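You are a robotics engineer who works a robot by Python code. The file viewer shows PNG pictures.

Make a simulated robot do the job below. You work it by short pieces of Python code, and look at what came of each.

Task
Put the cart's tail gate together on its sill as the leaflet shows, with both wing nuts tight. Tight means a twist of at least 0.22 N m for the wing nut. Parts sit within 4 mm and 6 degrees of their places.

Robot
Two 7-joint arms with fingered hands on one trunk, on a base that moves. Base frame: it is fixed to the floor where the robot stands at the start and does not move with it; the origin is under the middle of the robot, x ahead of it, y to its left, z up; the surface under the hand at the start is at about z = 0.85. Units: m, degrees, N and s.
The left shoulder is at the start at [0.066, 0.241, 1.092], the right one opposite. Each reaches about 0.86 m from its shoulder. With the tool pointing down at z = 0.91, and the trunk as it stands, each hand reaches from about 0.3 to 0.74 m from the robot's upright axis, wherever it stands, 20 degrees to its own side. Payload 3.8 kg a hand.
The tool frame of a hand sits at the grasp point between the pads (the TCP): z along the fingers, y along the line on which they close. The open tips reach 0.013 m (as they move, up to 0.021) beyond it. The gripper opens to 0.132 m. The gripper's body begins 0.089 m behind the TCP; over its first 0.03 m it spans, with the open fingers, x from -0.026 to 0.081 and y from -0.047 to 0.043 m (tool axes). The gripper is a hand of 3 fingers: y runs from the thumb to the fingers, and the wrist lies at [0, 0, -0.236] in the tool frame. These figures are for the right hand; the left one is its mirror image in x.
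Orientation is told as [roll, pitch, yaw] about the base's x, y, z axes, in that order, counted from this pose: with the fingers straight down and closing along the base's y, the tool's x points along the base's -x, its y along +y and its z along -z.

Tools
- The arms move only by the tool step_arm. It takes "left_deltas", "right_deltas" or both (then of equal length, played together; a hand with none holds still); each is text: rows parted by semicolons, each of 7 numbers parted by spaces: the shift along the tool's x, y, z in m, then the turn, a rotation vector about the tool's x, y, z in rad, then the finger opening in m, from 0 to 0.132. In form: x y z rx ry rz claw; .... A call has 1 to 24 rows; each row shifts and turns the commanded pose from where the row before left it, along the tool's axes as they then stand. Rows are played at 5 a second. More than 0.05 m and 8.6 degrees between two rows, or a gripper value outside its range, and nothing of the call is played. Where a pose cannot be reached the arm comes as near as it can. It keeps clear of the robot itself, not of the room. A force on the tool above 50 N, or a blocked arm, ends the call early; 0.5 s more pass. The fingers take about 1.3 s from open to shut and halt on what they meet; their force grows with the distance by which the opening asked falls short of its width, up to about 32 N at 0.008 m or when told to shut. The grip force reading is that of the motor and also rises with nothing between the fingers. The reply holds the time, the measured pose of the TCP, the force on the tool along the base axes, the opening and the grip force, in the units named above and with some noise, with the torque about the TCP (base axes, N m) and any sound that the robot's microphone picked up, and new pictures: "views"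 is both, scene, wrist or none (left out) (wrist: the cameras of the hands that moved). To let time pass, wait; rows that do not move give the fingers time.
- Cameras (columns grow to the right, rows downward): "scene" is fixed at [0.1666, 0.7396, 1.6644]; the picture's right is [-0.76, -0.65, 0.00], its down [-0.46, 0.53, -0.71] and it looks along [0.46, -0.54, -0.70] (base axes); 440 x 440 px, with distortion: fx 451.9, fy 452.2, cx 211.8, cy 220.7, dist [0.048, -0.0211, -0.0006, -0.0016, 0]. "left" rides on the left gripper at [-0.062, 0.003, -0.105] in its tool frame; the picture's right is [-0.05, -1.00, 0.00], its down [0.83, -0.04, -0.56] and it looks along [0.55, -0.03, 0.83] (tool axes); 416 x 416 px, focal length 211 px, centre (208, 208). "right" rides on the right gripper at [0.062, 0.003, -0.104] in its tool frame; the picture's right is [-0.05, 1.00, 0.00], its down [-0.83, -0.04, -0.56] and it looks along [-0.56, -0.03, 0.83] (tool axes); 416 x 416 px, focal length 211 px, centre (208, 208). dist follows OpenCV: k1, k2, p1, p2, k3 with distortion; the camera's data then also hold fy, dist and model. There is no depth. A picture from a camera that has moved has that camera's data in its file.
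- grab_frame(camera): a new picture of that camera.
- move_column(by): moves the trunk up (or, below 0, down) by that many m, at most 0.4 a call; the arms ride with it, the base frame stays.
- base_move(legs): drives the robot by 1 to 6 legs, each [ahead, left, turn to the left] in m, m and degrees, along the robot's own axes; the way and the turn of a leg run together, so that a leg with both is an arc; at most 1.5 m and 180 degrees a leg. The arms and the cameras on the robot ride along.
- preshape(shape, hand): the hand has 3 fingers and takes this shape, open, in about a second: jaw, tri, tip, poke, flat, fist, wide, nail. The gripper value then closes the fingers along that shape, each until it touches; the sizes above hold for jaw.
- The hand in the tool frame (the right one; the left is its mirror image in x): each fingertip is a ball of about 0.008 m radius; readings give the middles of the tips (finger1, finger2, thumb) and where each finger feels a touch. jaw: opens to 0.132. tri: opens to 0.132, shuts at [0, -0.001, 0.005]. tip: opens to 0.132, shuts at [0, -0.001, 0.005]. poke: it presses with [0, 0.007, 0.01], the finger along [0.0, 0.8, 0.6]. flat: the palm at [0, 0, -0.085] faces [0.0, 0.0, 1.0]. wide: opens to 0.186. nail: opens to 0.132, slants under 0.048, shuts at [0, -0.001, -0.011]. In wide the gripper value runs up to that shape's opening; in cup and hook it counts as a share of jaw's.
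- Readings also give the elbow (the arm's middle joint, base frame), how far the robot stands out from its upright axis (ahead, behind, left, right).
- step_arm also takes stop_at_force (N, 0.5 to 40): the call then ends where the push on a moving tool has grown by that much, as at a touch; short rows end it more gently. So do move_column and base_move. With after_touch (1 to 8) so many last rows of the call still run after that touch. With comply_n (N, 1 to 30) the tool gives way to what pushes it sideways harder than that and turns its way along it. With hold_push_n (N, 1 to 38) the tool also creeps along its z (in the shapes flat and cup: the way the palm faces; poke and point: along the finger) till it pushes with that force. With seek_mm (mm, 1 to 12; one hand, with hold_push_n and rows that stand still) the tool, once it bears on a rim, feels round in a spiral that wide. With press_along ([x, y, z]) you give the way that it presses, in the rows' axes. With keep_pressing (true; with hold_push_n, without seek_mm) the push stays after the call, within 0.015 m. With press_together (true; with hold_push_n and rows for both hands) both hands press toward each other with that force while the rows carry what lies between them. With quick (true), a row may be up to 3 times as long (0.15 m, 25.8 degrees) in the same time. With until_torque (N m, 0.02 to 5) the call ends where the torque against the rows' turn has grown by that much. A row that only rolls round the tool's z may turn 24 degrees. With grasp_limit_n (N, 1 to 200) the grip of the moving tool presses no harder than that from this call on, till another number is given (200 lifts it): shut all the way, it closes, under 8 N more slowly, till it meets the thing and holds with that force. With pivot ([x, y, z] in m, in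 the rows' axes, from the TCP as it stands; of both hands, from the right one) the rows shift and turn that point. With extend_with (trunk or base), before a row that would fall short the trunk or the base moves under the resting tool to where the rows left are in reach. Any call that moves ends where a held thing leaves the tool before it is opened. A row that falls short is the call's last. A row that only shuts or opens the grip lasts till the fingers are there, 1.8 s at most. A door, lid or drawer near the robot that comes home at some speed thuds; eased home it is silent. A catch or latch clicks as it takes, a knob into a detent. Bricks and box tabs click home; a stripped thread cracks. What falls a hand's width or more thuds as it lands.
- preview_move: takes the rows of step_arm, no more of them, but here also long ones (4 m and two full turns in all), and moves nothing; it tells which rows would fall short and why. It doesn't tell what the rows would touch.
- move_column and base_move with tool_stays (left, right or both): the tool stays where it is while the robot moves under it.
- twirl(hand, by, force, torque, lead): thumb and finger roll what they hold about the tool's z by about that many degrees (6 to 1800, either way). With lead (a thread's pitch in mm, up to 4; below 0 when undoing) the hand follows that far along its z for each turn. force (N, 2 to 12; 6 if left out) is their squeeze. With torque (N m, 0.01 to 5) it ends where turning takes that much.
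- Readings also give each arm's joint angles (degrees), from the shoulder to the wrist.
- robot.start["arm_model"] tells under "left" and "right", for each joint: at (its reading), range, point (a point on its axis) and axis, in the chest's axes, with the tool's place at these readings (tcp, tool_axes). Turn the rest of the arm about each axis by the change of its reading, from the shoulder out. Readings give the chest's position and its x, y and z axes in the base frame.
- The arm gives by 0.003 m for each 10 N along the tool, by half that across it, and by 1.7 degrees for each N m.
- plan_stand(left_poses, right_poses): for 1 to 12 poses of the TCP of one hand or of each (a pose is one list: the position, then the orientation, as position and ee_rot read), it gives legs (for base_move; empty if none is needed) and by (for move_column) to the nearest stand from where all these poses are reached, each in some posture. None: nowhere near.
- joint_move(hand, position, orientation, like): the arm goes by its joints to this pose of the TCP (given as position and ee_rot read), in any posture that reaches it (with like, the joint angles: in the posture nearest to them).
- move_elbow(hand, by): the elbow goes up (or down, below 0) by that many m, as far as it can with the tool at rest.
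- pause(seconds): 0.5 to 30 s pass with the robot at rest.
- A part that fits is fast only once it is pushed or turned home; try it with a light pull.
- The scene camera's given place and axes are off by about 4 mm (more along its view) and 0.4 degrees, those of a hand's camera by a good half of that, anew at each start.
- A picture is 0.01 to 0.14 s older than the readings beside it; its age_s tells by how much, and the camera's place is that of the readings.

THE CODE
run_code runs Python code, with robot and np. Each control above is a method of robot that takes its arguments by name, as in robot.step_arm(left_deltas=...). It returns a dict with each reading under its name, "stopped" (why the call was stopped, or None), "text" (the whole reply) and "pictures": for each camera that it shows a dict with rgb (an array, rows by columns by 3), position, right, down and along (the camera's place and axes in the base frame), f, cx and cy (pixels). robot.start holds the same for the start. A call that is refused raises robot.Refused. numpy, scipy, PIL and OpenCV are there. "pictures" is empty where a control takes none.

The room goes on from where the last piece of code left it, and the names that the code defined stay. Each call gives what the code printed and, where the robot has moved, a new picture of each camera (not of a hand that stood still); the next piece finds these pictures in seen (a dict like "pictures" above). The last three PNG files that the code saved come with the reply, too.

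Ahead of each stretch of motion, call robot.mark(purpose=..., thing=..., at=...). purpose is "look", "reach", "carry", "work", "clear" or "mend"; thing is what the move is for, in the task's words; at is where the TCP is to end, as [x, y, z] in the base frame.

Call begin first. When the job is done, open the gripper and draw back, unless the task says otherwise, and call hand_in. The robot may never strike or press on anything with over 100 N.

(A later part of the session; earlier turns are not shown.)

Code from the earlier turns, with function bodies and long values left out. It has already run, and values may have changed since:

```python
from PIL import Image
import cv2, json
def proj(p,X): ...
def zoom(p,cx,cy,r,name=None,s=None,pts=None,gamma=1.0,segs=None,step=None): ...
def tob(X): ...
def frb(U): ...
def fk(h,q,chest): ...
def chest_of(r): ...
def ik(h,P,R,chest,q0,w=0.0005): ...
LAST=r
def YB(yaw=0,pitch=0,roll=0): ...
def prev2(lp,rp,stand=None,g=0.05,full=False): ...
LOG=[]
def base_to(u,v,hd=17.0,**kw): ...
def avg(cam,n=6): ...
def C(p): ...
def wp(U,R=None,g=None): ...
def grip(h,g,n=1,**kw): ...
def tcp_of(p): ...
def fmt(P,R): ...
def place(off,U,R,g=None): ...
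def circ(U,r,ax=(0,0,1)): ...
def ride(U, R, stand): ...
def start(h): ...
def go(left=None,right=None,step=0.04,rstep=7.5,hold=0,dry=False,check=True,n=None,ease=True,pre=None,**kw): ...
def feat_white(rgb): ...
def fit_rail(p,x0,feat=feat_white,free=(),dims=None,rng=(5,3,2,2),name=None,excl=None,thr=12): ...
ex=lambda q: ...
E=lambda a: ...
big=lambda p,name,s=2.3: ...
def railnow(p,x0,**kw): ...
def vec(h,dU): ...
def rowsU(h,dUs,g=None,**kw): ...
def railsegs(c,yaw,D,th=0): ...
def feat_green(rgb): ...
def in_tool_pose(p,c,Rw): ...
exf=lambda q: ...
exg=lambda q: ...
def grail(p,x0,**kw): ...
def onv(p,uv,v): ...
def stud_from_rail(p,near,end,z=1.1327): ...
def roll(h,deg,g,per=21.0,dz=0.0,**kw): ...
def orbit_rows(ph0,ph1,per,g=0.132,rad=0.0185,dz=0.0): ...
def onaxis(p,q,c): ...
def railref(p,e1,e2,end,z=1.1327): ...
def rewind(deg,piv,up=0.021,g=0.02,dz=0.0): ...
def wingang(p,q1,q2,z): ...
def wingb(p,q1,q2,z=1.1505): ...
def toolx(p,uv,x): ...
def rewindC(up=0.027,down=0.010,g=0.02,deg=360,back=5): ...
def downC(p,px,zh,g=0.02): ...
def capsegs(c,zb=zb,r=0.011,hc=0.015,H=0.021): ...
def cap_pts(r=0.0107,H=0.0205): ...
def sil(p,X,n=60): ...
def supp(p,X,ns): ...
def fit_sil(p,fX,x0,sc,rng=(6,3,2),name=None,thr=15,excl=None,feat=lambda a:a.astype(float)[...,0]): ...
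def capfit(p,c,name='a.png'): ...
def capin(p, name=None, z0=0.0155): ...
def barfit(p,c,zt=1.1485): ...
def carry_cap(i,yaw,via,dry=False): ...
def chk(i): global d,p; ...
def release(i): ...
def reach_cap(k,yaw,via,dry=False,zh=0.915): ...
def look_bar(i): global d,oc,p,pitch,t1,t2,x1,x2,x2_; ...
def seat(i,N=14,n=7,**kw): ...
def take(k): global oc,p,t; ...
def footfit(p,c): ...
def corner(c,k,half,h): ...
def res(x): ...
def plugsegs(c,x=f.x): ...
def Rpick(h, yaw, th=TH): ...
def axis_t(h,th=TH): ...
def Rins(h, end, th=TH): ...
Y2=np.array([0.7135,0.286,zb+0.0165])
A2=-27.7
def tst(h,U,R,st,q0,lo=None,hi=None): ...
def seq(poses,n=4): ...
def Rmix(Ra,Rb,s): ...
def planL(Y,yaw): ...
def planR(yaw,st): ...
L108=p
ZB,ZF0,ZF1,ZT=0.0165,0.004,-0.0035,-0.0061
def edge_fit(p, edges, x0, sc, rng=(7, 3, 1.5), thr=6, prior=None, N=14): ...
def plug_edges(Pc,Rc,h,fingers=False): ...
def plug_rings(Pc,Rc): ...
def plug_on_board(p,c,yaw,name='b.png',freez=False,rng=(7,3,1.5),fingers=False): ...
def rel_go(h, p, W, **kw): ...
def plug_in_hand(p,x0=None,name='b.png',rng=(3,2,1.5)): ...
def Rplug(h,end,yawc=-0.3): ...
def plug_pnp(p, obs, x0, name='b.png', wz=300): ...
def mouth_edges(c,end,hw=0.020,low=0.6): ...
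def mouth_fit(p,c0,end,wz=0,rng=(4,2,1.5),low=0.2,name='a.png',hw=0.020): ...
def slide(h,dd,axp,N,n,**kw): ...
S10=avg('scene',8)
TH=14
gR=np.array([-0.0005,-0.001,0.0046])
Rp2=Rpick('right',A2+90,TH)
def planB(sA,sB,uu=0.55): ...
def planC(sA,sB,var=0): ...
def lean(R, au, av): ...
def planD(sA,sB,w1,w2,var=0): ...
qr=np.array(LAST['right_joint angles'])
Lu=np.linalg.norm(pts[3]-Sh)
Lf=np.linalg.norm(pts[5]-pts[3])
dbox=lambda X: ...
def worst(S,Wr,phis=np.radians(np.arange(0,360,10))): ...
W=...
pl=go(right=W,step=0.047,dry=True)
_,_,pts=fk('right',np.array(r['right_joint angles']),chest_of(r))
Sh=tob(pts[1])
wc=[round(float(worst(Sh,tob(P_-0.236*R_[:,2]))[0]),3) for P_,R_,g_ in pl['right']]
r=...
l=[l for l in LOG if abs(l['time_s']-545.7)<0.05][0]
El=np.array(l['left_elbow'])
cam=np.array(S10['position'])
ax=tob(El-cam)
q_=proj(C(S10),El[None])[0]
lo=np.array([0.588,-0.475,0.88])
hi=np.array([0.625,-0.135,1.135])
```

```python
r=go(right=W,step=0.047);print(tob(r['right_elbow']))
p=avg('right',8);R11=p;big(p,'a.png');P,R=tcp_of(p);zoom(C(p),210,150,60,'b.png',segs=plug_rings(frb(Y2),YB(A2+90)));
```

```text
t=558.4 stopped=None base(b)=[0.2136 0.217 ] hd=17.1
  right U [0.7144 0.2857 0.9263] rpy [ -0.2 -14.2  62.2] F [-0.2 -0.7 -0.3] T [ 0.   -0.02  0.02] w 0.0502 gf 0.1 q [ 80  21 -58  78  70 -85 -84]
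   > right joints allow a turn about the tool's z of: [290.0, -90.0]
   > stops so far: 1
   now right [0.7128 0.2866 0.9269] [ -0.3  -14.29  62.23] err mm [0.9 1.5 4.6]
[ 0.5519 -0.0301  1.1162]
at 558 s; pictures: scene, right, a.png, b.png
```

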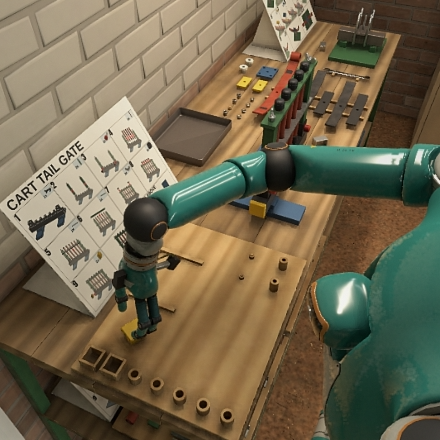

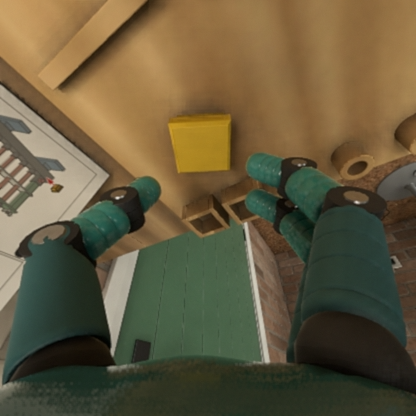

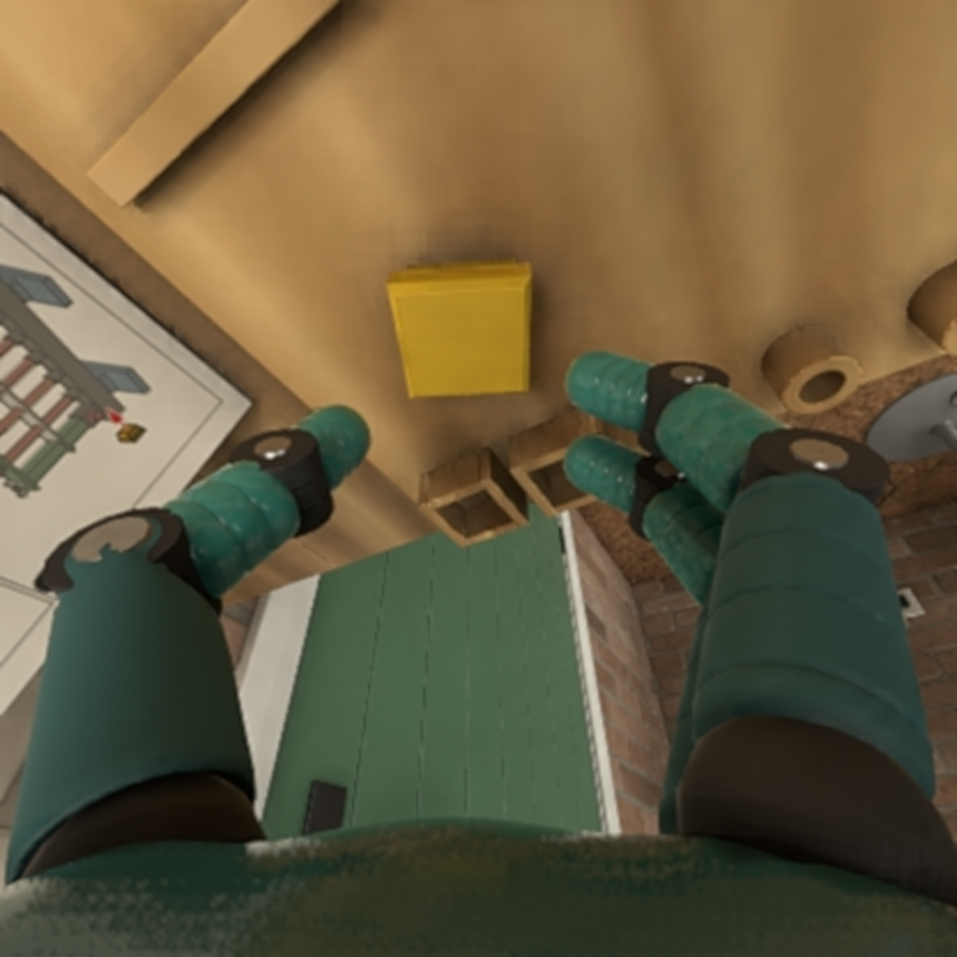

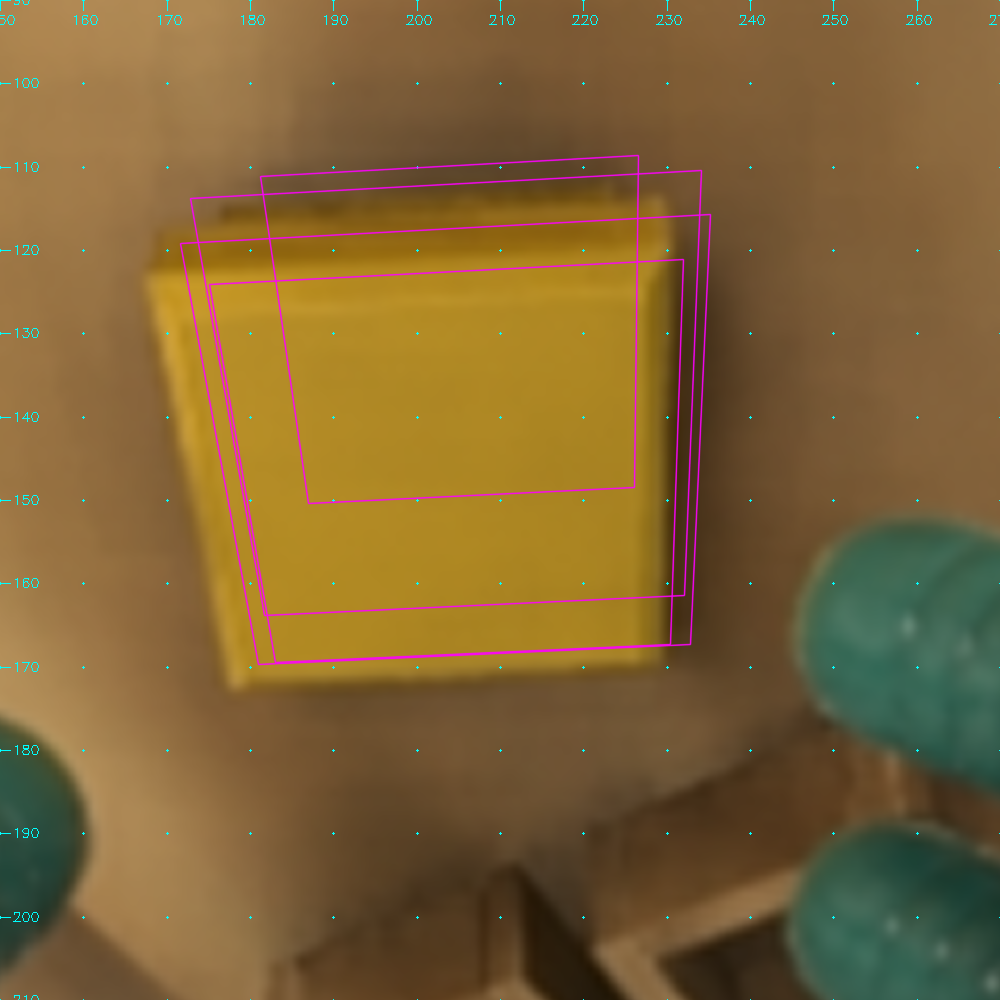

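```python
S11=avg('scene',8)
a=zoom(S10,285,105,55,None,s=9);b=zoom(S11,285,105,55,None,s=9);Image.fromarray(np.hstack([a,b])).save('a.png')
g=lambda s:cv2.cvtColor(s['rgb'],cv2.COLOR_RGB2GRAY).astype(np.float32)
for n,(y0,y1,x0,x1) in {'left nut':(104,128,260,282),'caps':(70,108,274,304),'right nut':(50,68,300,320)}.items(): print(n,cv2.phaseCorrelate(g(S10)[y0:y1,x0:x1],g(S11)[y0:y1,x0:x1]))
U2,a2=plug_on_board(p,Y2+[0.003,0.001,0],A2+90,rng=(3,2,1.5),freez=True);U2,a2=plug_on_board(p,U2,a2,rng=(1.5,1.2))
# elbow path with the real arm model, swivel blended from start to end
qa=np.array(LOG[-2]['right_joint angles']);qb=np.array(r['right_joint angles']);N_=len(pl['right'])
for i,(P_,R_,g_) in enumerate(pl['right']):
    q,e1,e2=ik('right',P_,R_,chest_of(r),qa+(qb-qa)*(i+1)/N_);pts=tob(np.array(fk('right',q,chest_of(r))[2]));print(np.round(q).astype(int),pts[3].round(3),dbox(pts[3:5]).round(3))
```

```text
left nut ((-0.03958737903257337, -0.05538099757383996), 1.016866481759482)
caps ((0.00598145048479104, 0.005247668750456569), 1.0089054772257804)
right nut ((-0.11169560273481416, -0.0019635452403843345), 1.0070730172925526)
plug [ 0.717   0.2864 62.6258  0.8784] 75 0.12 in tool [ 0.0102 -0.0035  0.0475]
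plug [ 0.7171  0.2866 62.6809  0.878 ] 76 0.2 in tool [ 0.0101 -0.0035  0.0479]
[  -9   69   27  123  114  -93 -117] [ 0.194 -0.329  1.079] [0.394 0.298]
[  -1   69   20  130  109  -91 -107] [ 0.227 -0.327  1.072] [0.361 0.27 ]
[ 12  68   8 135 104 -91 -95] [ 0.277 -0.319  1.065] [0.311 0.229]
[ 26  62  -4 136  97 -95 -84] [ 0.337 -0.296  1.052] [0.251 0.181]
[  39   55  -15  136   91 -100  -75] [ 0.397 -0.258  1.043] [0.191 0.134]
[  49   47  -24  131   86 -106  -69] [ 0.45  -0.212  1.046] [0.138 0.091]
[  58   40  -32  123   82 -109  -67] [ 0.49  -0.167  1.06 ] [0.098 0.071]
[  66   34  -39  114   79 -110  -68] [ 0.519 -0.124  1.081] [0.07  0.095]
[  70   31  -42  106   75 -106  -71] [ 0.531 -0.098  1.092] [0.068 0.118]
[  74   28  -46   98   73 -101  -75] [ 0.541 -0.074  1.105] [0.077 0.142]
[ 78  25 -50  90  71 -95 -80] [ 0.547 -0.05   1.117] [0.094 0.165]
[ 79  22 -55  81  70 -89 -83] [ 0.548 -0.033  1.115] [0.11  0.181]
[ 79  21 -58  78  71 -85 -84] [ 0.548 -0.029  1.115] [0.113 0.184]
at 558 s; pictures: a.png, b.png
```

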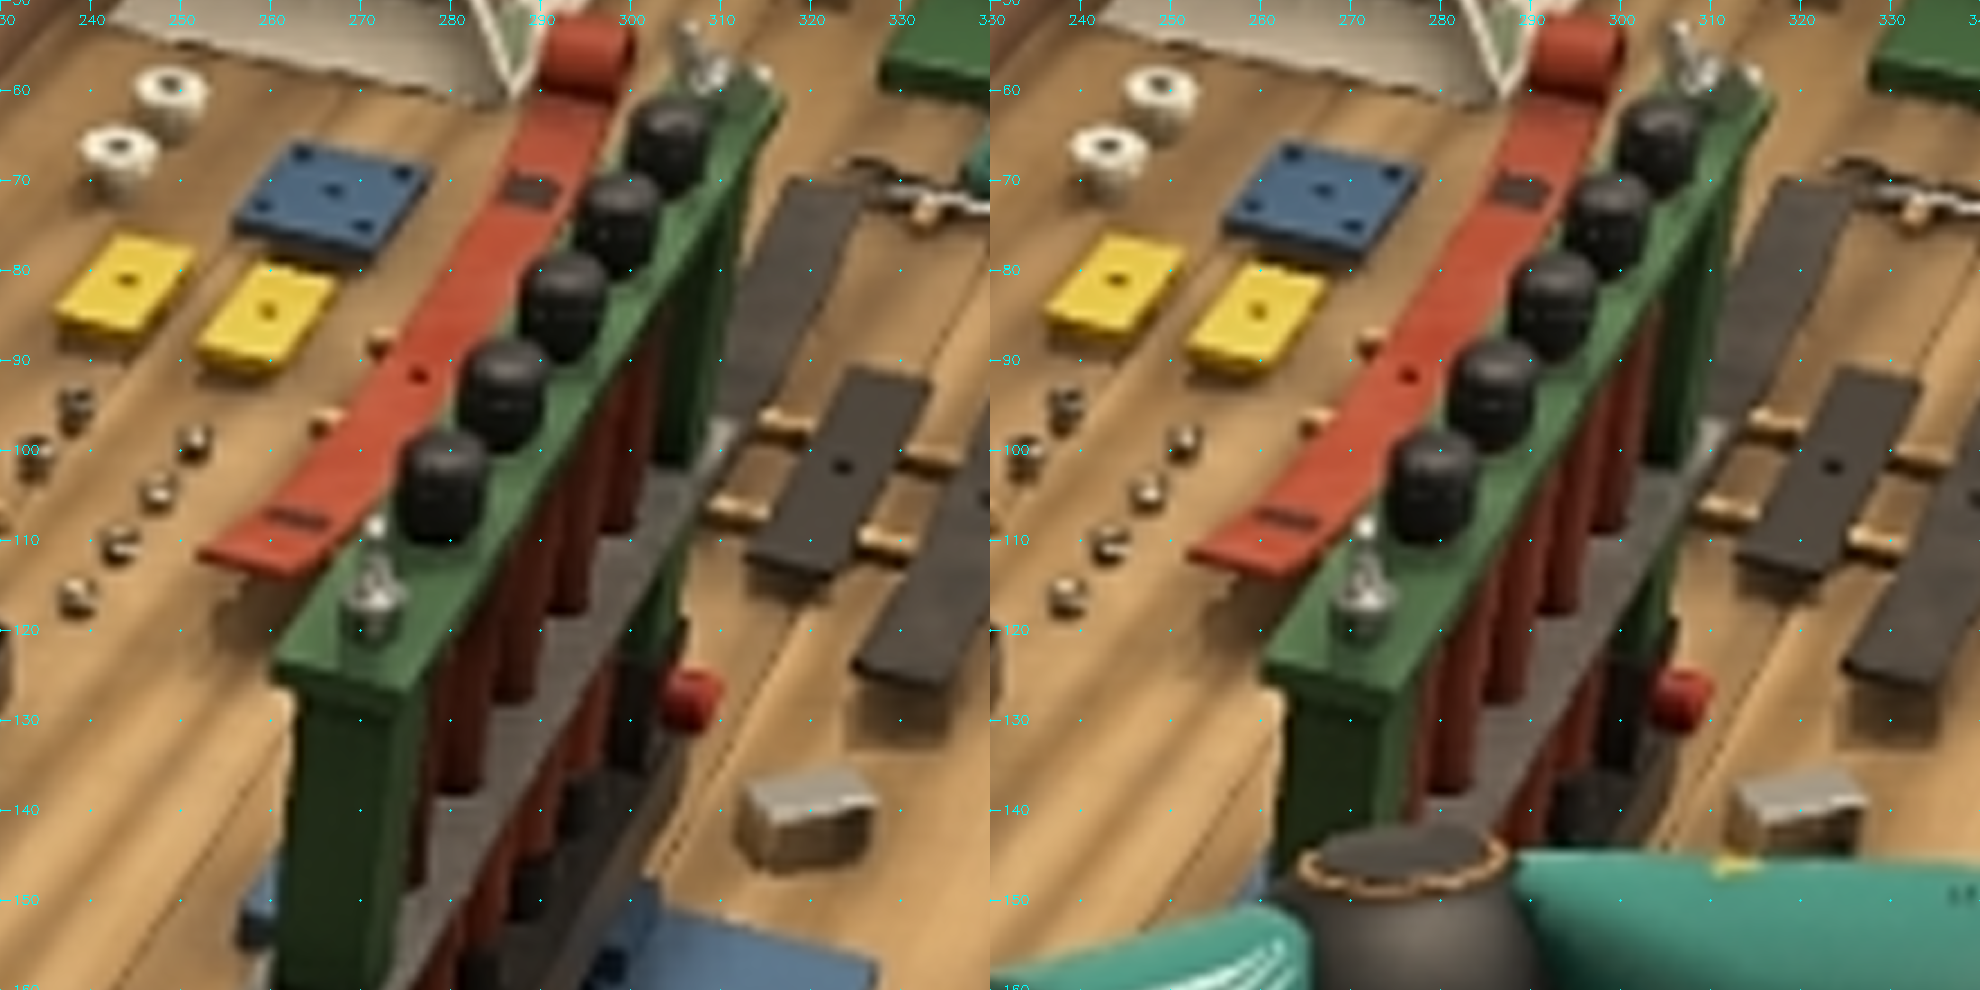

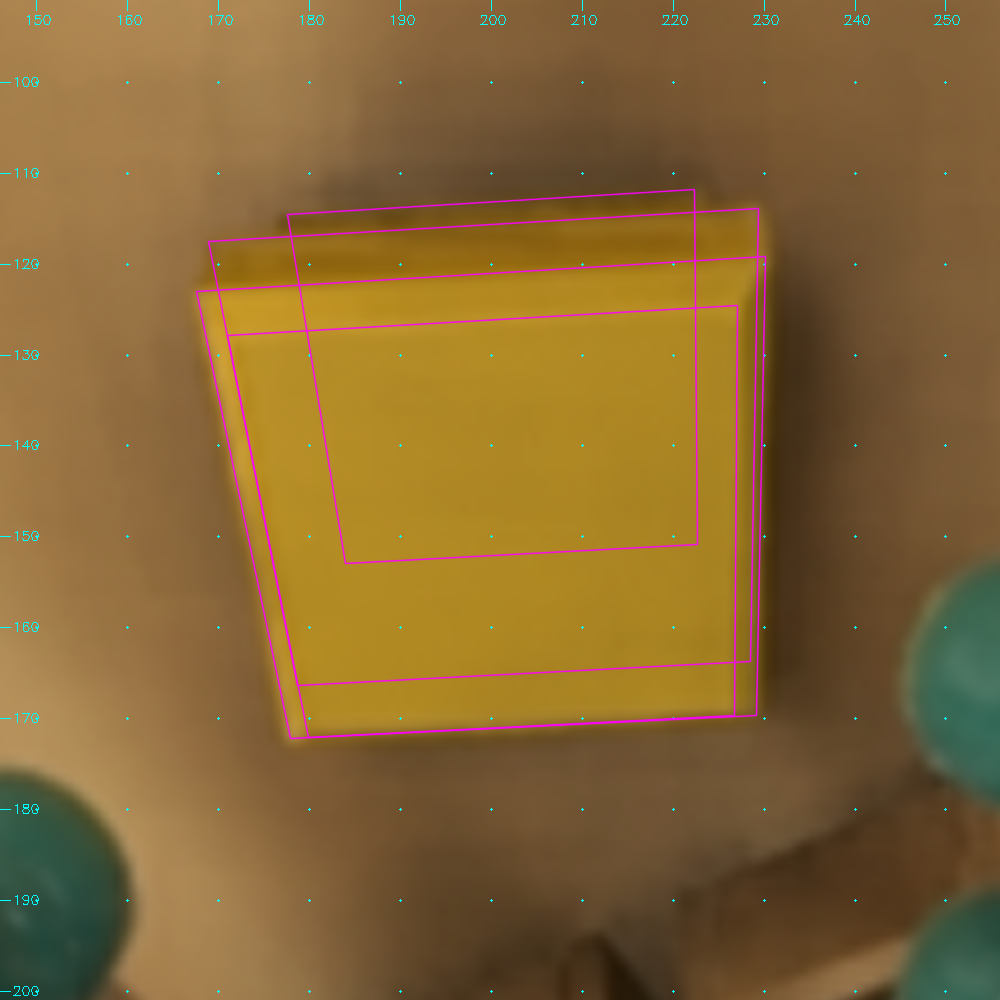

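```python
P,R=tcp_of(p);tips=np.array(r['right_fingertips']);print(tips);cam=np.array(C(p)['position'])
sg=[circ(tob(P+R@t_),0.008,tob(P+R@t_-cam)) for t_ in tips];zoom(C(p),203,185,75,'a.png',segs=sg,gamma=0.7)
l=[l for l in LOG if abs(l['time_s']-511.8)<0.05][0];P,R=tcp_of(L108);tips=np.array(l['left_fingertips']);print(tips);cam=np.array(C(L108)['position'])
sg=[circ(tob(P+R@t_),0.008,tob(P+R@t_-cam)) for t_ in tips];zoom(C(L108),208,192,75,'b.png',segs=sg,gamma=0.7);
```

```text
[[ 0.0132  0.032   0.0049]
 [-0.0121  0.0331  0.0048]
 [ 0.0002 -0.0335  0.0035]]
[[-0.0117  0.0329  0.0047]
 [ 0.0128  0.0338  0.0048]
 [-0.0001 -0.0334  0.0042]]
at 558 s; pictures: a.png, b.png
```

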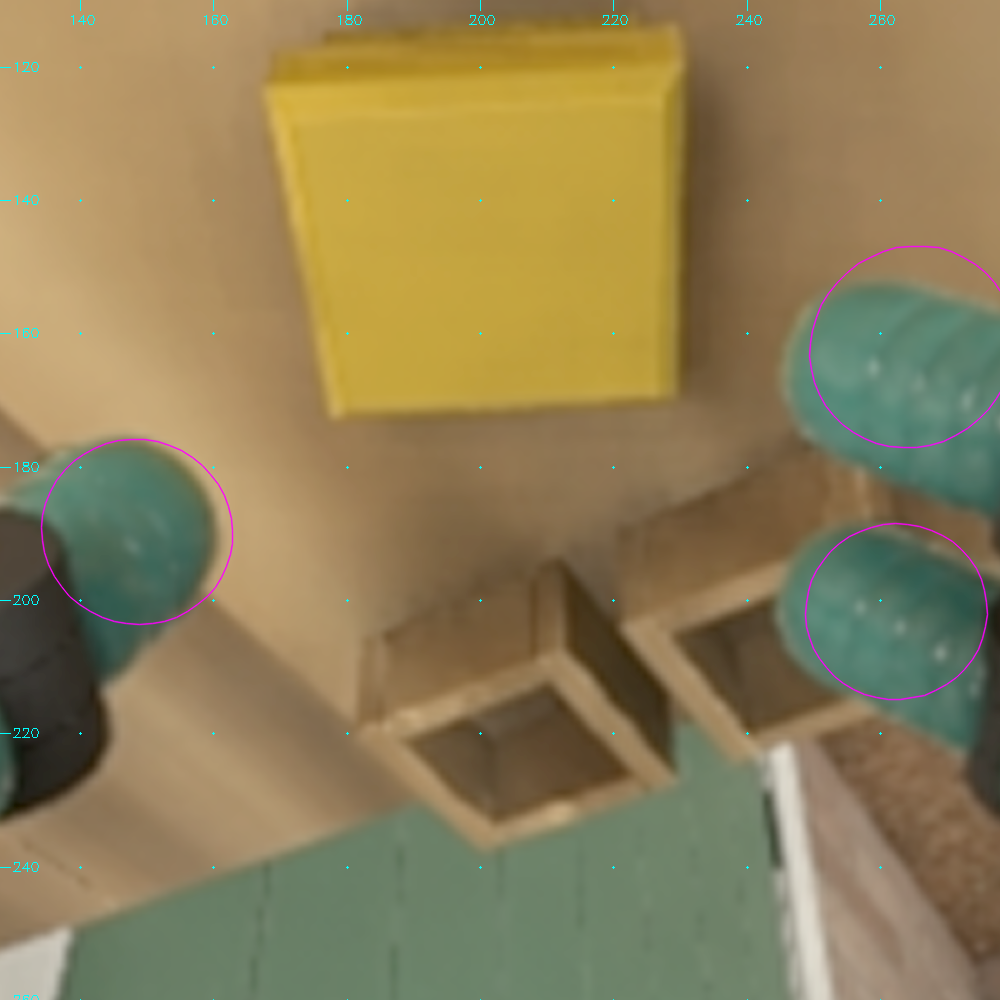

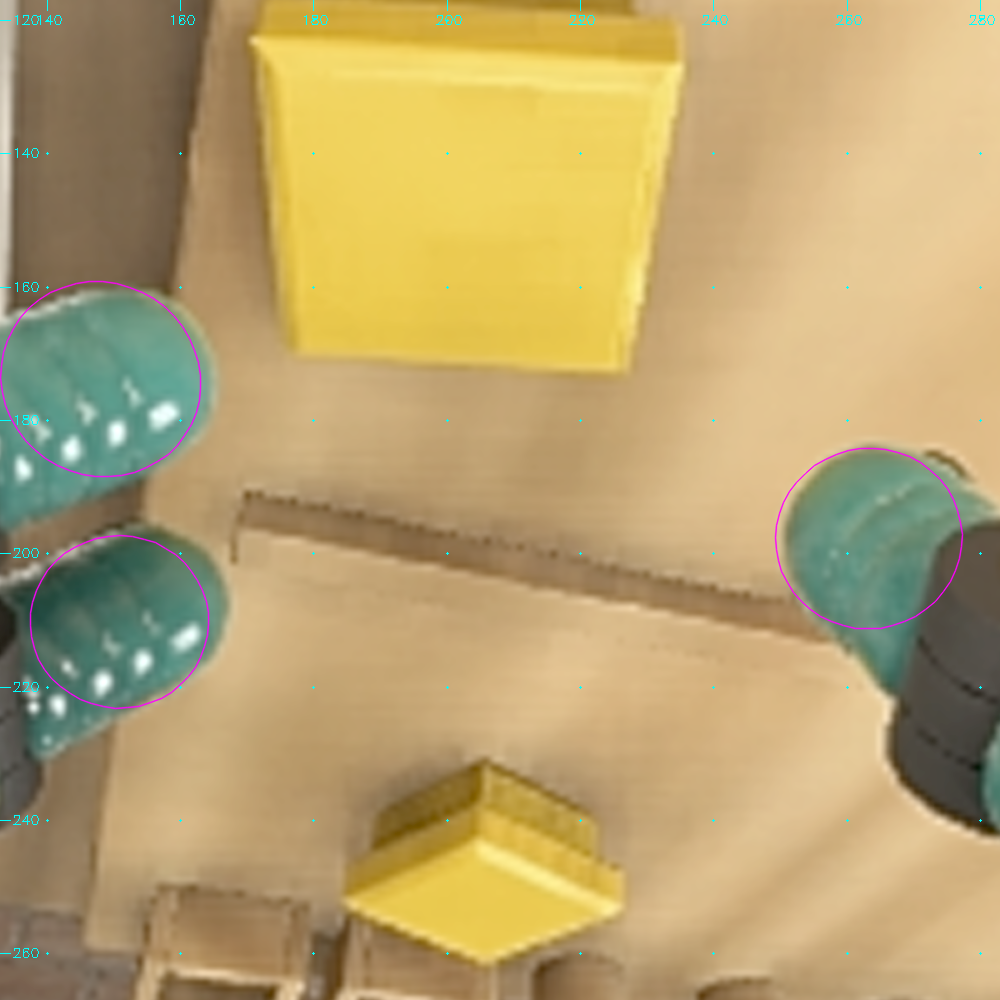

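```python
gR=np.array([-0.0007,-0.002,0.0046]);Rp2=Rpick('right',a2,TH)
r=rel_go('right',p,[place(gR,U2+[0,0,0.024],Rp2,0.05),place(gR,U2+[0,0,0.0035],Rp2,0.05)],step=0.02);print(tob(r['right_elbow']))
p=avg('right',8);U2,a2=plug_on_board(p,U2,a2,rng=(4,2,1.5),freez=True);P,R=tcp_of(p);print('plug - pinch',(U2-tob(P+R@gR)).round(4),fmt(P,R),r['right_fingertips'])
```

```text
t=559.5 stopped=None base(b)=[0.2136 0.2169] hd=17.1
  right U [0.7156 0.2863 0.8856] rpy [  0.  -13.8  62.7] F [-0.2  0.2 -0.7] T [0.   0.01 0.02] w 0.0502 gf 0.1 q [ 77  20 -60  75  68 -82 -87]
   > right joints allow a turn about the tool's z of: [290.0, -80.0]
   > stops so far: 1
   now right [0.7137 0.2856 0.8862] [  0.07 -13.86  62.77] err mm [-0.8 -0.4  0.4]
[ 0.5428 -0.0261  1.0952]
plug [ 0.7185  0.2871 62.434   0.8755] 84 0.3 in tool [-0.0009 -0.0036  0.0112]
plug - pinch [ 0.0022  0.0009 -0.0063] [0.7137 0.2856 0.8862] [  0.07 -13.86  62.77] [[0.0132, 0.032, 0.0049], [-0.0121, 0.0331, 0.0048], [0.0002, -0.0335, 0.0035]]
at 560 s; pictures: scene, right, b.png
```

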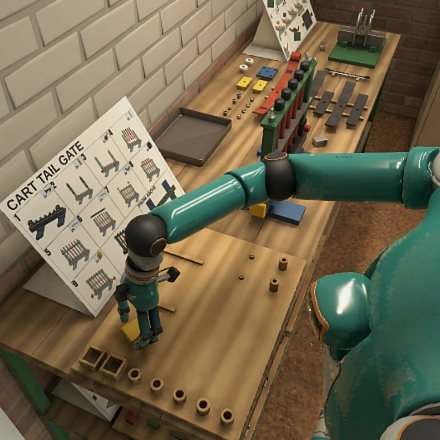

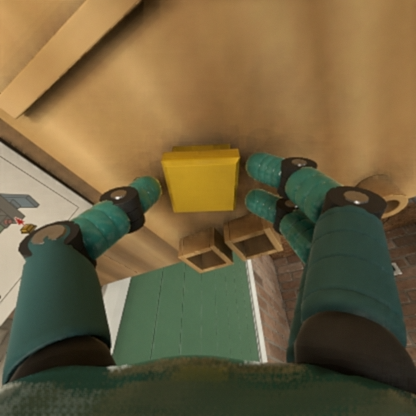

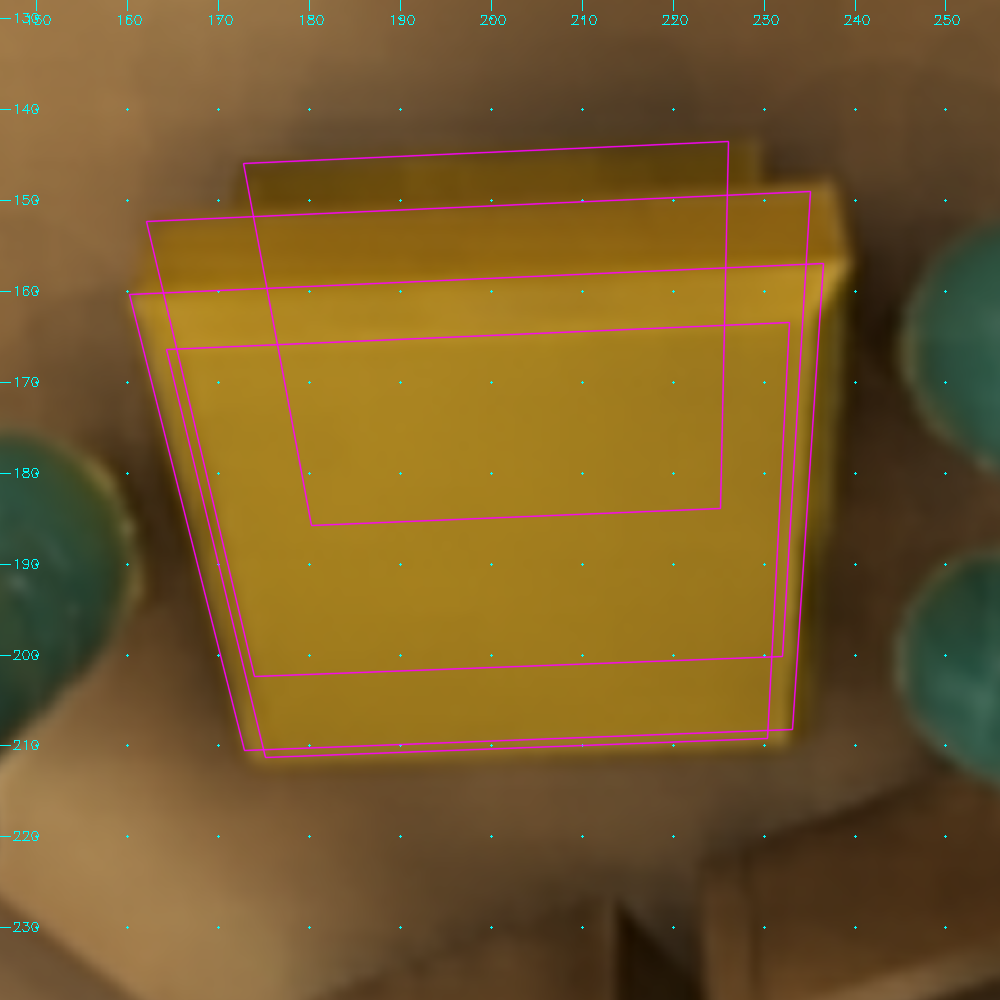

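```python
ob={'F0l':(162.0,152.4),'F0r':(237.6,148.1),'F1l':(160.3,160.7),'F1r':(239.8,156.6),'Tfl':(174.9,212.2),'Tfr':(232.9,210),'F1fl':(172.7,211),'F1fr':(236,209.2),'Bl':(172.3,146.8),'Br':(229.5,143.9)}
xh,op,Rh=plug_pnp(p,ob,np.r_[-0.0005,-0.002,0.008,0,0,0],wz=50);P,R=tcp_of(p);U2=tob(P+R@op);print(U2,'plug - pinch',(U2-tob(P+R@gR)).round(4))
```

```text
held plug [ 0.0002 -0.0026  0.008   0.2432 -0.2221  0.3067] 0.62 {'F0l': [0.5, -0.2], 'F0r': [0.0, 0.6], 'F1l': [0.3, -0.2], 'F1r': [-0.6, 0.3], 'Tfl': [1.0, 0.5], 'Tfr': [-0.5, 0.4], 'F1fl': [0.8, 0.9], 'F1fr': [-0.8, 0.2], 'Bl': [-0.5, -1.3], 'Br': [-0.1, -1.1]}
[0.7168 0.2859 0.8784] plug - pinch [ 0.0005 -0.0003 -0.0035]
at 560 s; pictures: b.png
```

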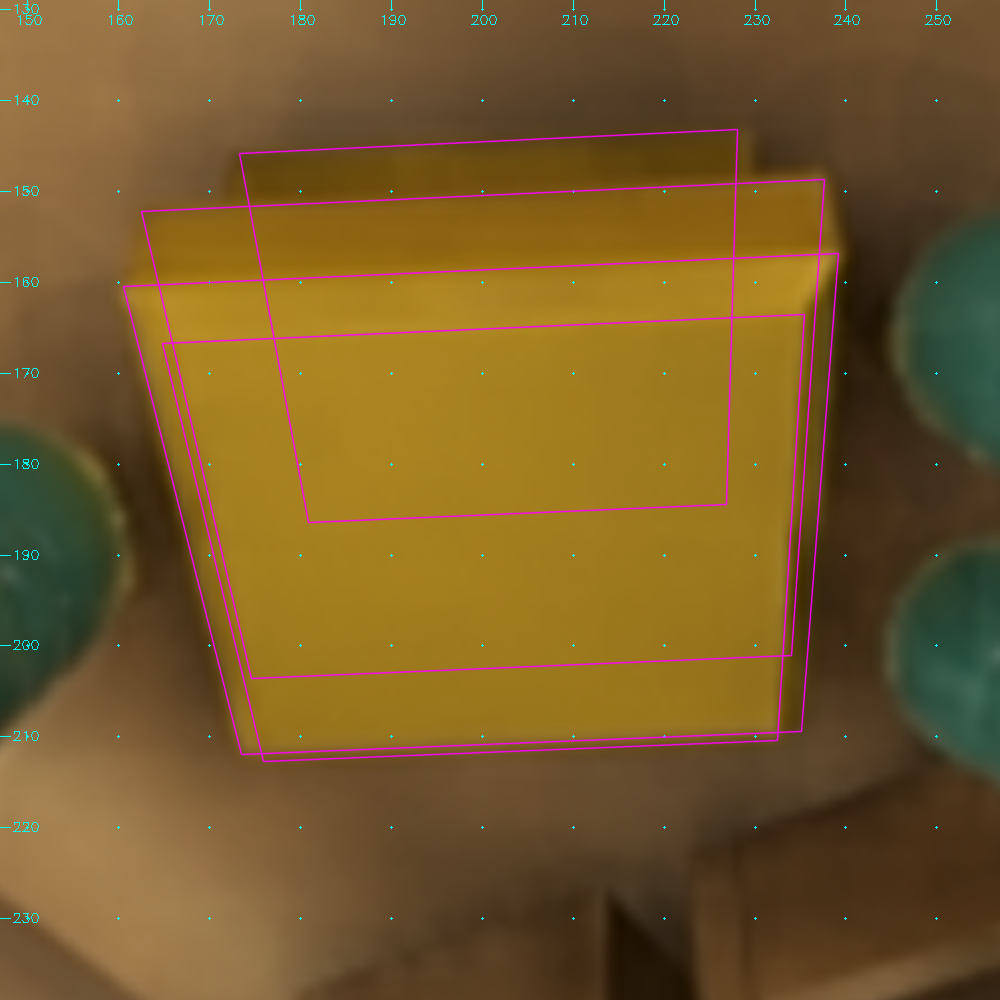

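```python
r=rowsU('right',[[0.0003,0,-0.002]])
p=avg('right',6);P,R=tcp_of(p);U2b,a2b=plug_on_board(p,U2,a2,rng=(1.5,1.2),freez=True);print('plug - pinch',(U2b-tob(P+R@gR)).round(4),(U2-tob(P+R@gR)).round(4))
```

```text
t=560.0 stopped=None base(b)=[0.2136 0.2169] hd=17.1
  right U [0.7163 0.2863 0.8829] rpy [  0.  -13.8  62.7] F [-0.  -0.1  0.6] T [-0.02  0.01 -0.04] w 0.0502 gf 0.1 q [ 77  19 -60  75  68 -81 -87]
   > right joints allow a turn about the tool's z of: [290.0, -80.0]
   > stops so far: 1
   now [0.715  0.2868 0.8848] [  0.07 -13.79  62.87]
plug [ 0.7168  0.2858 62.6131  0.8793] 42 0.14 in tool [ 0.0014 -0.002   0.0053]
plug - pinch [-0.0008 -0.0017 -0.0012] [-0.0009 -0.0016 -0.0021]
at 560 s; pictures: scene, b.png
```

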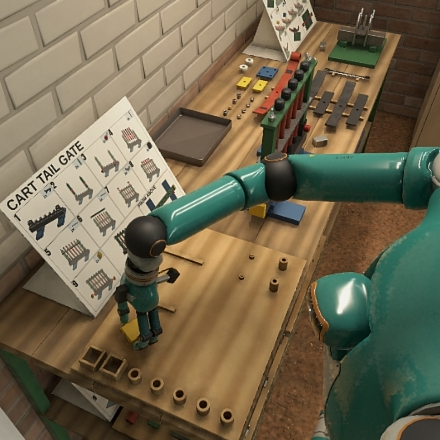

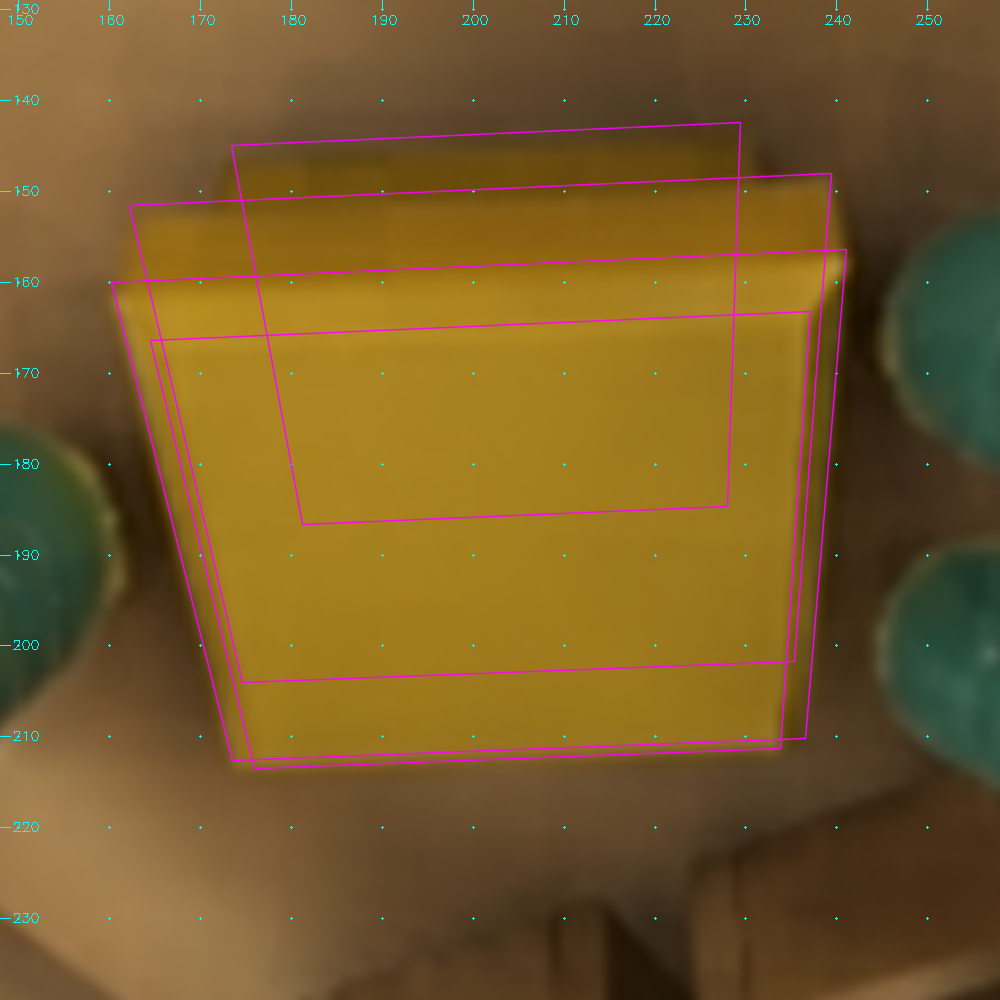

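```python
r=grip('right',0.0,grasp_limit_n=13)
p=avg('right',8);R12=p;zoom(p,201,178,46,'b.png',gamma=0.7);print(fmt(*tcp_of(p)))
```

```text
t=561.1 stopped=None base(b)=[0.2136 0.217 ] hd=17.1
  right U [0.7164 0.2863 0.8832] rpy [  0.  -13.8  62.7] F [-0.7  0.2 -0.4] T [ 0.02 -0.01 -0.03] w 0.0375 gf 13.3 q [ 77  19 -60  75  68 -81 -87]
   > left_mean force: [0.03, 0.08, 0.19]
   > right_mean force: [0.08, 0.51, 0.11]
   > right_touch: [[0.0104, 0.0198, 0.0046], [-0.0125, 0.0201, 0.0047], [0.0004, -0.02, 0.0037]]
   > right joints allow a turn about the tool's z of: [290.0, -80.0]
   > stops so far: 1
   tips [[0.012, 0.0261, 0.0049], [-0.0117, 0.0263, 0.0049], [0.0006, -0.0265, 0.0042]]
[0.7152 0.2869 0.885 ] [  0.05 -13.81  62.87]
at 561 s; pictures: scene, right, b.png
```

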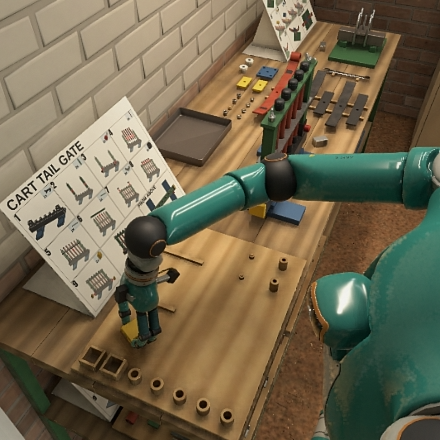

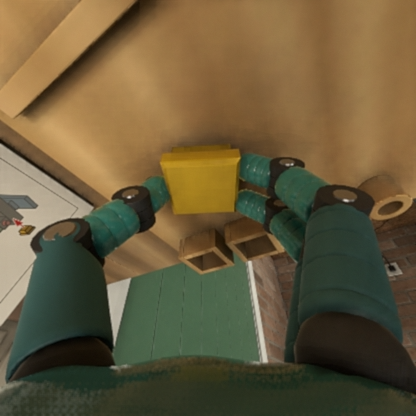

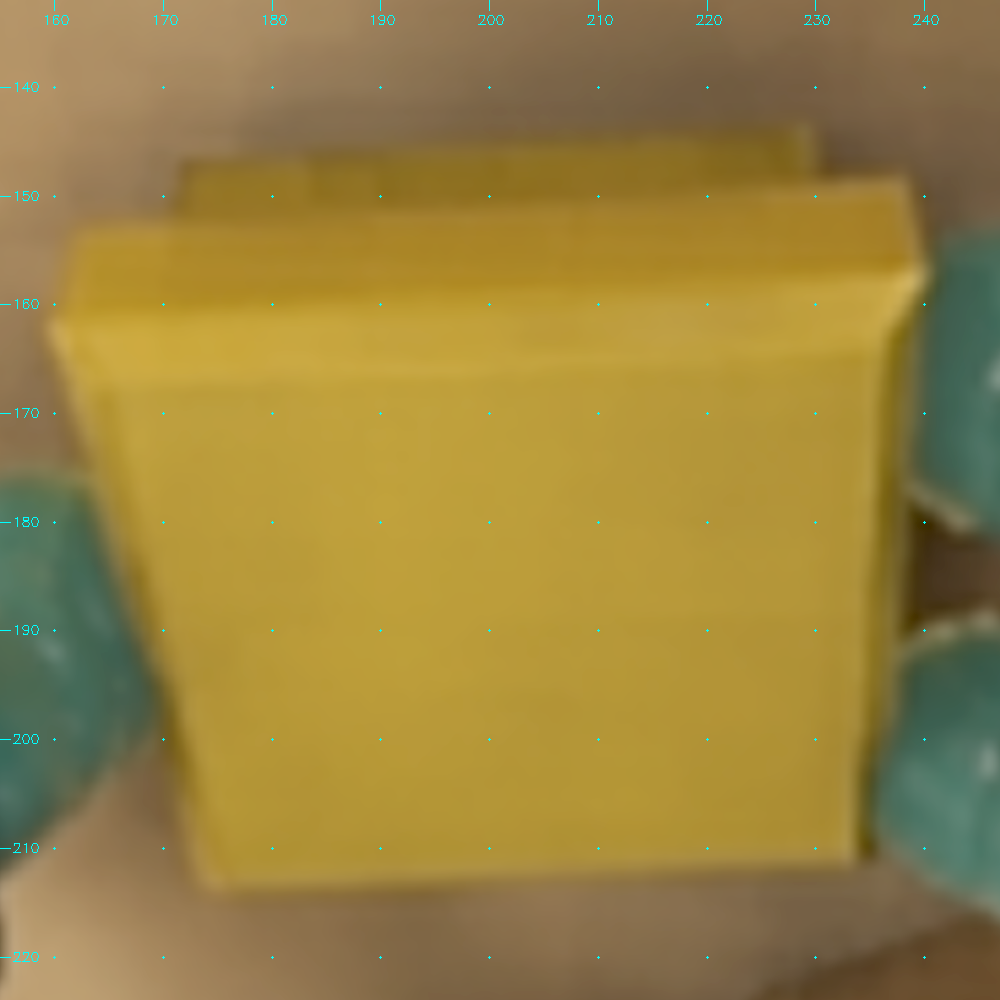

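```python
ob={'F0l':(161.6,153.2),'F0r':(238.7,148.4),'F1l':(159.4,161.6),'F1r':(240.6,156.7),'Tl':(164.7,167.7),'Tr':(236.4,163.7),'Tfl':(175.1,214.2),'Tfr':(233.7,211.7),'F1fl':(172.9,213),'F1fr':(236,211),'Bl':(171.4,146.2),'Br':(230,143.0)}
xh,op,Rh=plug_pnp(p,ob,np.r_[0,-0.002,0.006,0,0,0],wz=100);P,R=tcp_of(p);print(tob(P+R@op),tob(R@Rh[:,2]))
Rt2=Rplug('right','R')@Rh.T;on=op+Rh@[0,0,ZB];MR=np.array([0.604,-0.484,0.904]);U=tob(P)
Wup=[wp(U+[0,0,0.05],R,0),wp([0.70,0.275,1.08],Rmix(R,YB(45),0.5),0),wp([0.67,0.25,1.235],YB(40),0)]
sB=(0.2147,-0.22,17.0)
Wdn=[([0.65,-0.40,1.245],YB(5)),([0.615,-0.60,1.20],Rmix(YB(-25),Rt2,0.1)),([0.605,-0.59,1.06],Rmix(YB(-25),Rt2,0.6)),([0.604,-0.555,0.96],Rmix(YB(-25),Rt2,0.95)),([0.604,-0.525,0.915],Rt2),([0.604,-0.49,0.905],Rt2)]
print(prev2(None,[(w[0],w[1]) for w in Wup]+[ride(U_,R_,sB) for U_,R_ in Wdn],g=0))
pl=go(right=Wup,step=0.047,dry=True)
q=np.array(LAST['right_joint angles'])
for P_,R_,g_ in pl['right']:
    q,e1,e2=ik('right',P_,R_,chest_of(LAST),q);pts=tob(np.array(fk('right',q,chest_of(LAST))[2]));print(np.round(q).astype(int),pts[3].round(3),dbox(pts[3:5]).round(3))
```

```text
held plug [ 0.0009 -0.0023  0.0053  0.7651 -0.3701  0.2701] 0.31 {'F0l': [0.1, -0.4], 'F0r': [-0.1, 0.3], 'F1l': [0.4, -0.4], 'F1r': [-0.2, 0.4], 'Tl': [-0.5, -0.1], 'Tr': [0.1, 0.2], 'Tfl': [0.6, 0.3], 'Tfr': [-0.4, 0.0], 'F1fl': [0.3, 0.6], 'F1fr': [0.1, -0.4], 'Bl': [-0.3, -0.3], 'Br': [-0.1, -0.2]}
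[0.7175 0.2862 0.8796] [ 0.0125 -0.0029 -0.9999]
every row is in reach
9 rows; preview: every row is in reach
[ 78  20 -59  76  70 -84 -86] [ 0.547 -0.024  1.108] [0.118 0.187]
[ 82  21 -57  77  73 -88 -84] [ 0.552 -0.021  1.133] [0.119 0.191]
[ 87  21 -55  76  76 -94 -81] [ 0.557 -0.014  1.16 ] [0.127 0.202]
[ 91  21 -53  75  79 -99 -78] [ 0.559 -0.008  1.187] [0.141 0.217]
[  96   21  -51   72   82 -104  -75] [0.559 0.    1.215] [0.16  0.237]
[ 101   21  -49   69   85 -109  -71] [0.556 0.009 1.244] [0.183 0.26 ]
[ 108   22  -52   65   91 -112  -68] [0.548 0.014 1.281] [0.212 0.287]
[ 116   25  -59   60  101 -112  -67] [0.533 0.016 1.329] [0.252 0.32 ]
[ 121   26  -64   57  107 -112  -67] [0.522 0.019 1.352] [0.274 0.339]
at 561 s; pictures: scene, b.png
```

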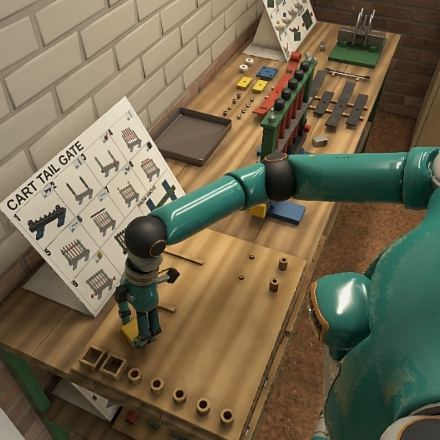

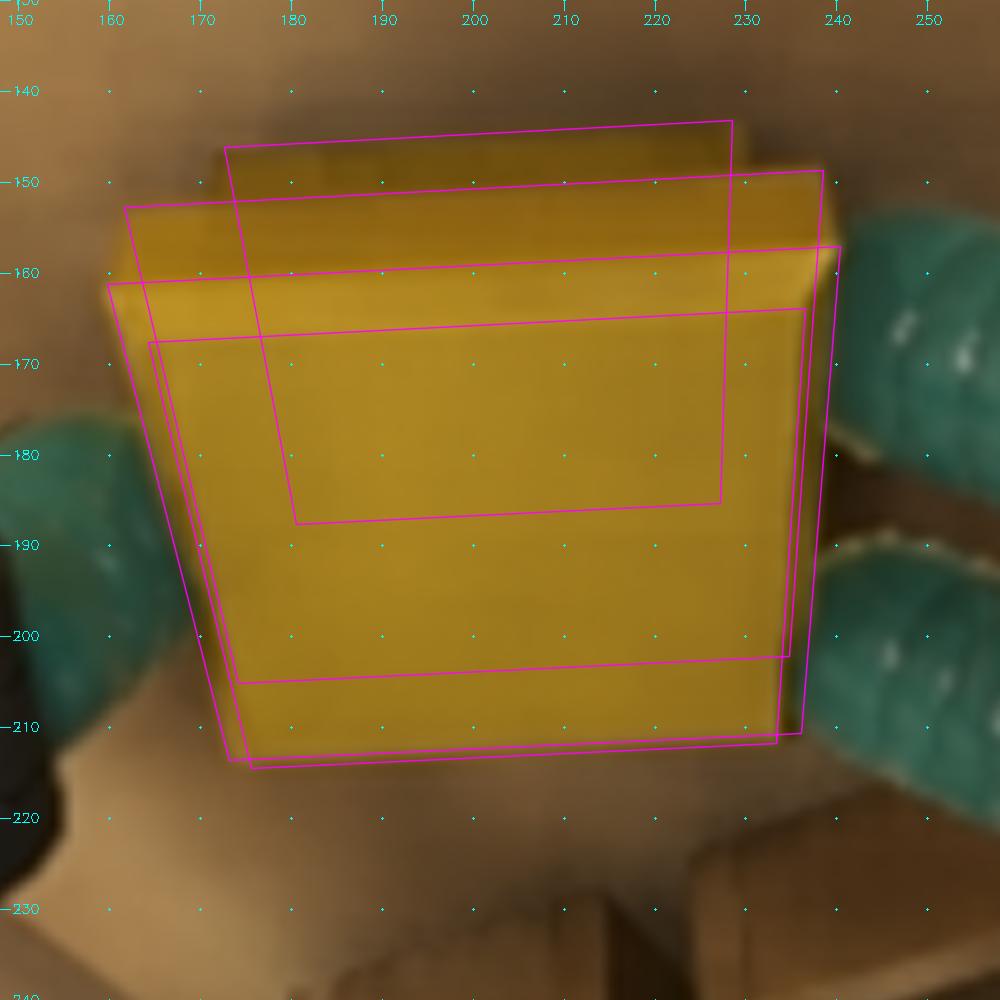

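```python
robot.mark(purpose='carry',thing='yellow end plug into the right end of the sill',at=[float(a) for a in frb(MR)])
r=go(right=Wup,step=0.047);El=tob(r['right_elbow']);print(El)
if El[2]>1.27 and tob(r['right_position'])[2]>1.215:
    r=base_to(*sB);print(tob(r['right_elbow']))
p=avg('right',6);big(p,'a.png');P,R=tcp_of(p);zoom(C(p),201,178,46,'b.png',gamma=0.7,segs=plug_rings(P+R@op,R@Rh));
```

```text
t=564.0 stopped=None base(b)=[0.2136 0.217 ] hd=17.1
  right U [0.6719 0.2467 1.2339] rpy [-0.1 -0.1 39.9] F [-0.   1.4  0.2] T [-0.02 -0.02  0.01] w 0.0368 gf 12.8 q [ 124   27  -72   57  113 -108  -68]
   > right_touch: [[0.0125, 0.0199, 0.0046], [-0.0119, 0.0208, 0.0047], [-0.0001, -0.0198, 0.0035]]
   > right joints allow a turn about the tool's z of: [260.0, -100.0]
   > stops so far: 1
   now right [0.6707 0.2466 1.2349] [-0.07  0.06 39.93] err mm [ 0.7 -3.4 -0.1]
[0.5123 0.0116 1.3674]
t=568.8 stopped=None base(b)=[ 0.2128 -0.2199] hd=17.3
  left U [0.4962 0.2061 1.0792] rpy [  0.2  -0.4 -58.5] F [ 0.1 -0.   0.4] T [-0.02  0.02  0.02] w 0.0982 gf 0.0 q [  69  118  -54  124  -65   86 -122]
  right U [ 0.6742 -0.1916  1.2346] rpy [-0.1 -0.2 39.9] F [-0.2  0.6 -0.4] T [ 0.01 -0.01  0.01] w 0.0368 gf 13.1 q [ 124   27  -72   57  113 -108  -68]
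   > right_touch: [[0.0111, 0.0193, 0.0052], [-0.0117, 0.0196, 0.0055], [-0.0004, -0.0204, 0.0023]]
   > stops so far: 1
[ 0.5161 -0.425   1.3647]
at 569 s; pictures: scene, right, left, a.png, b.png
```

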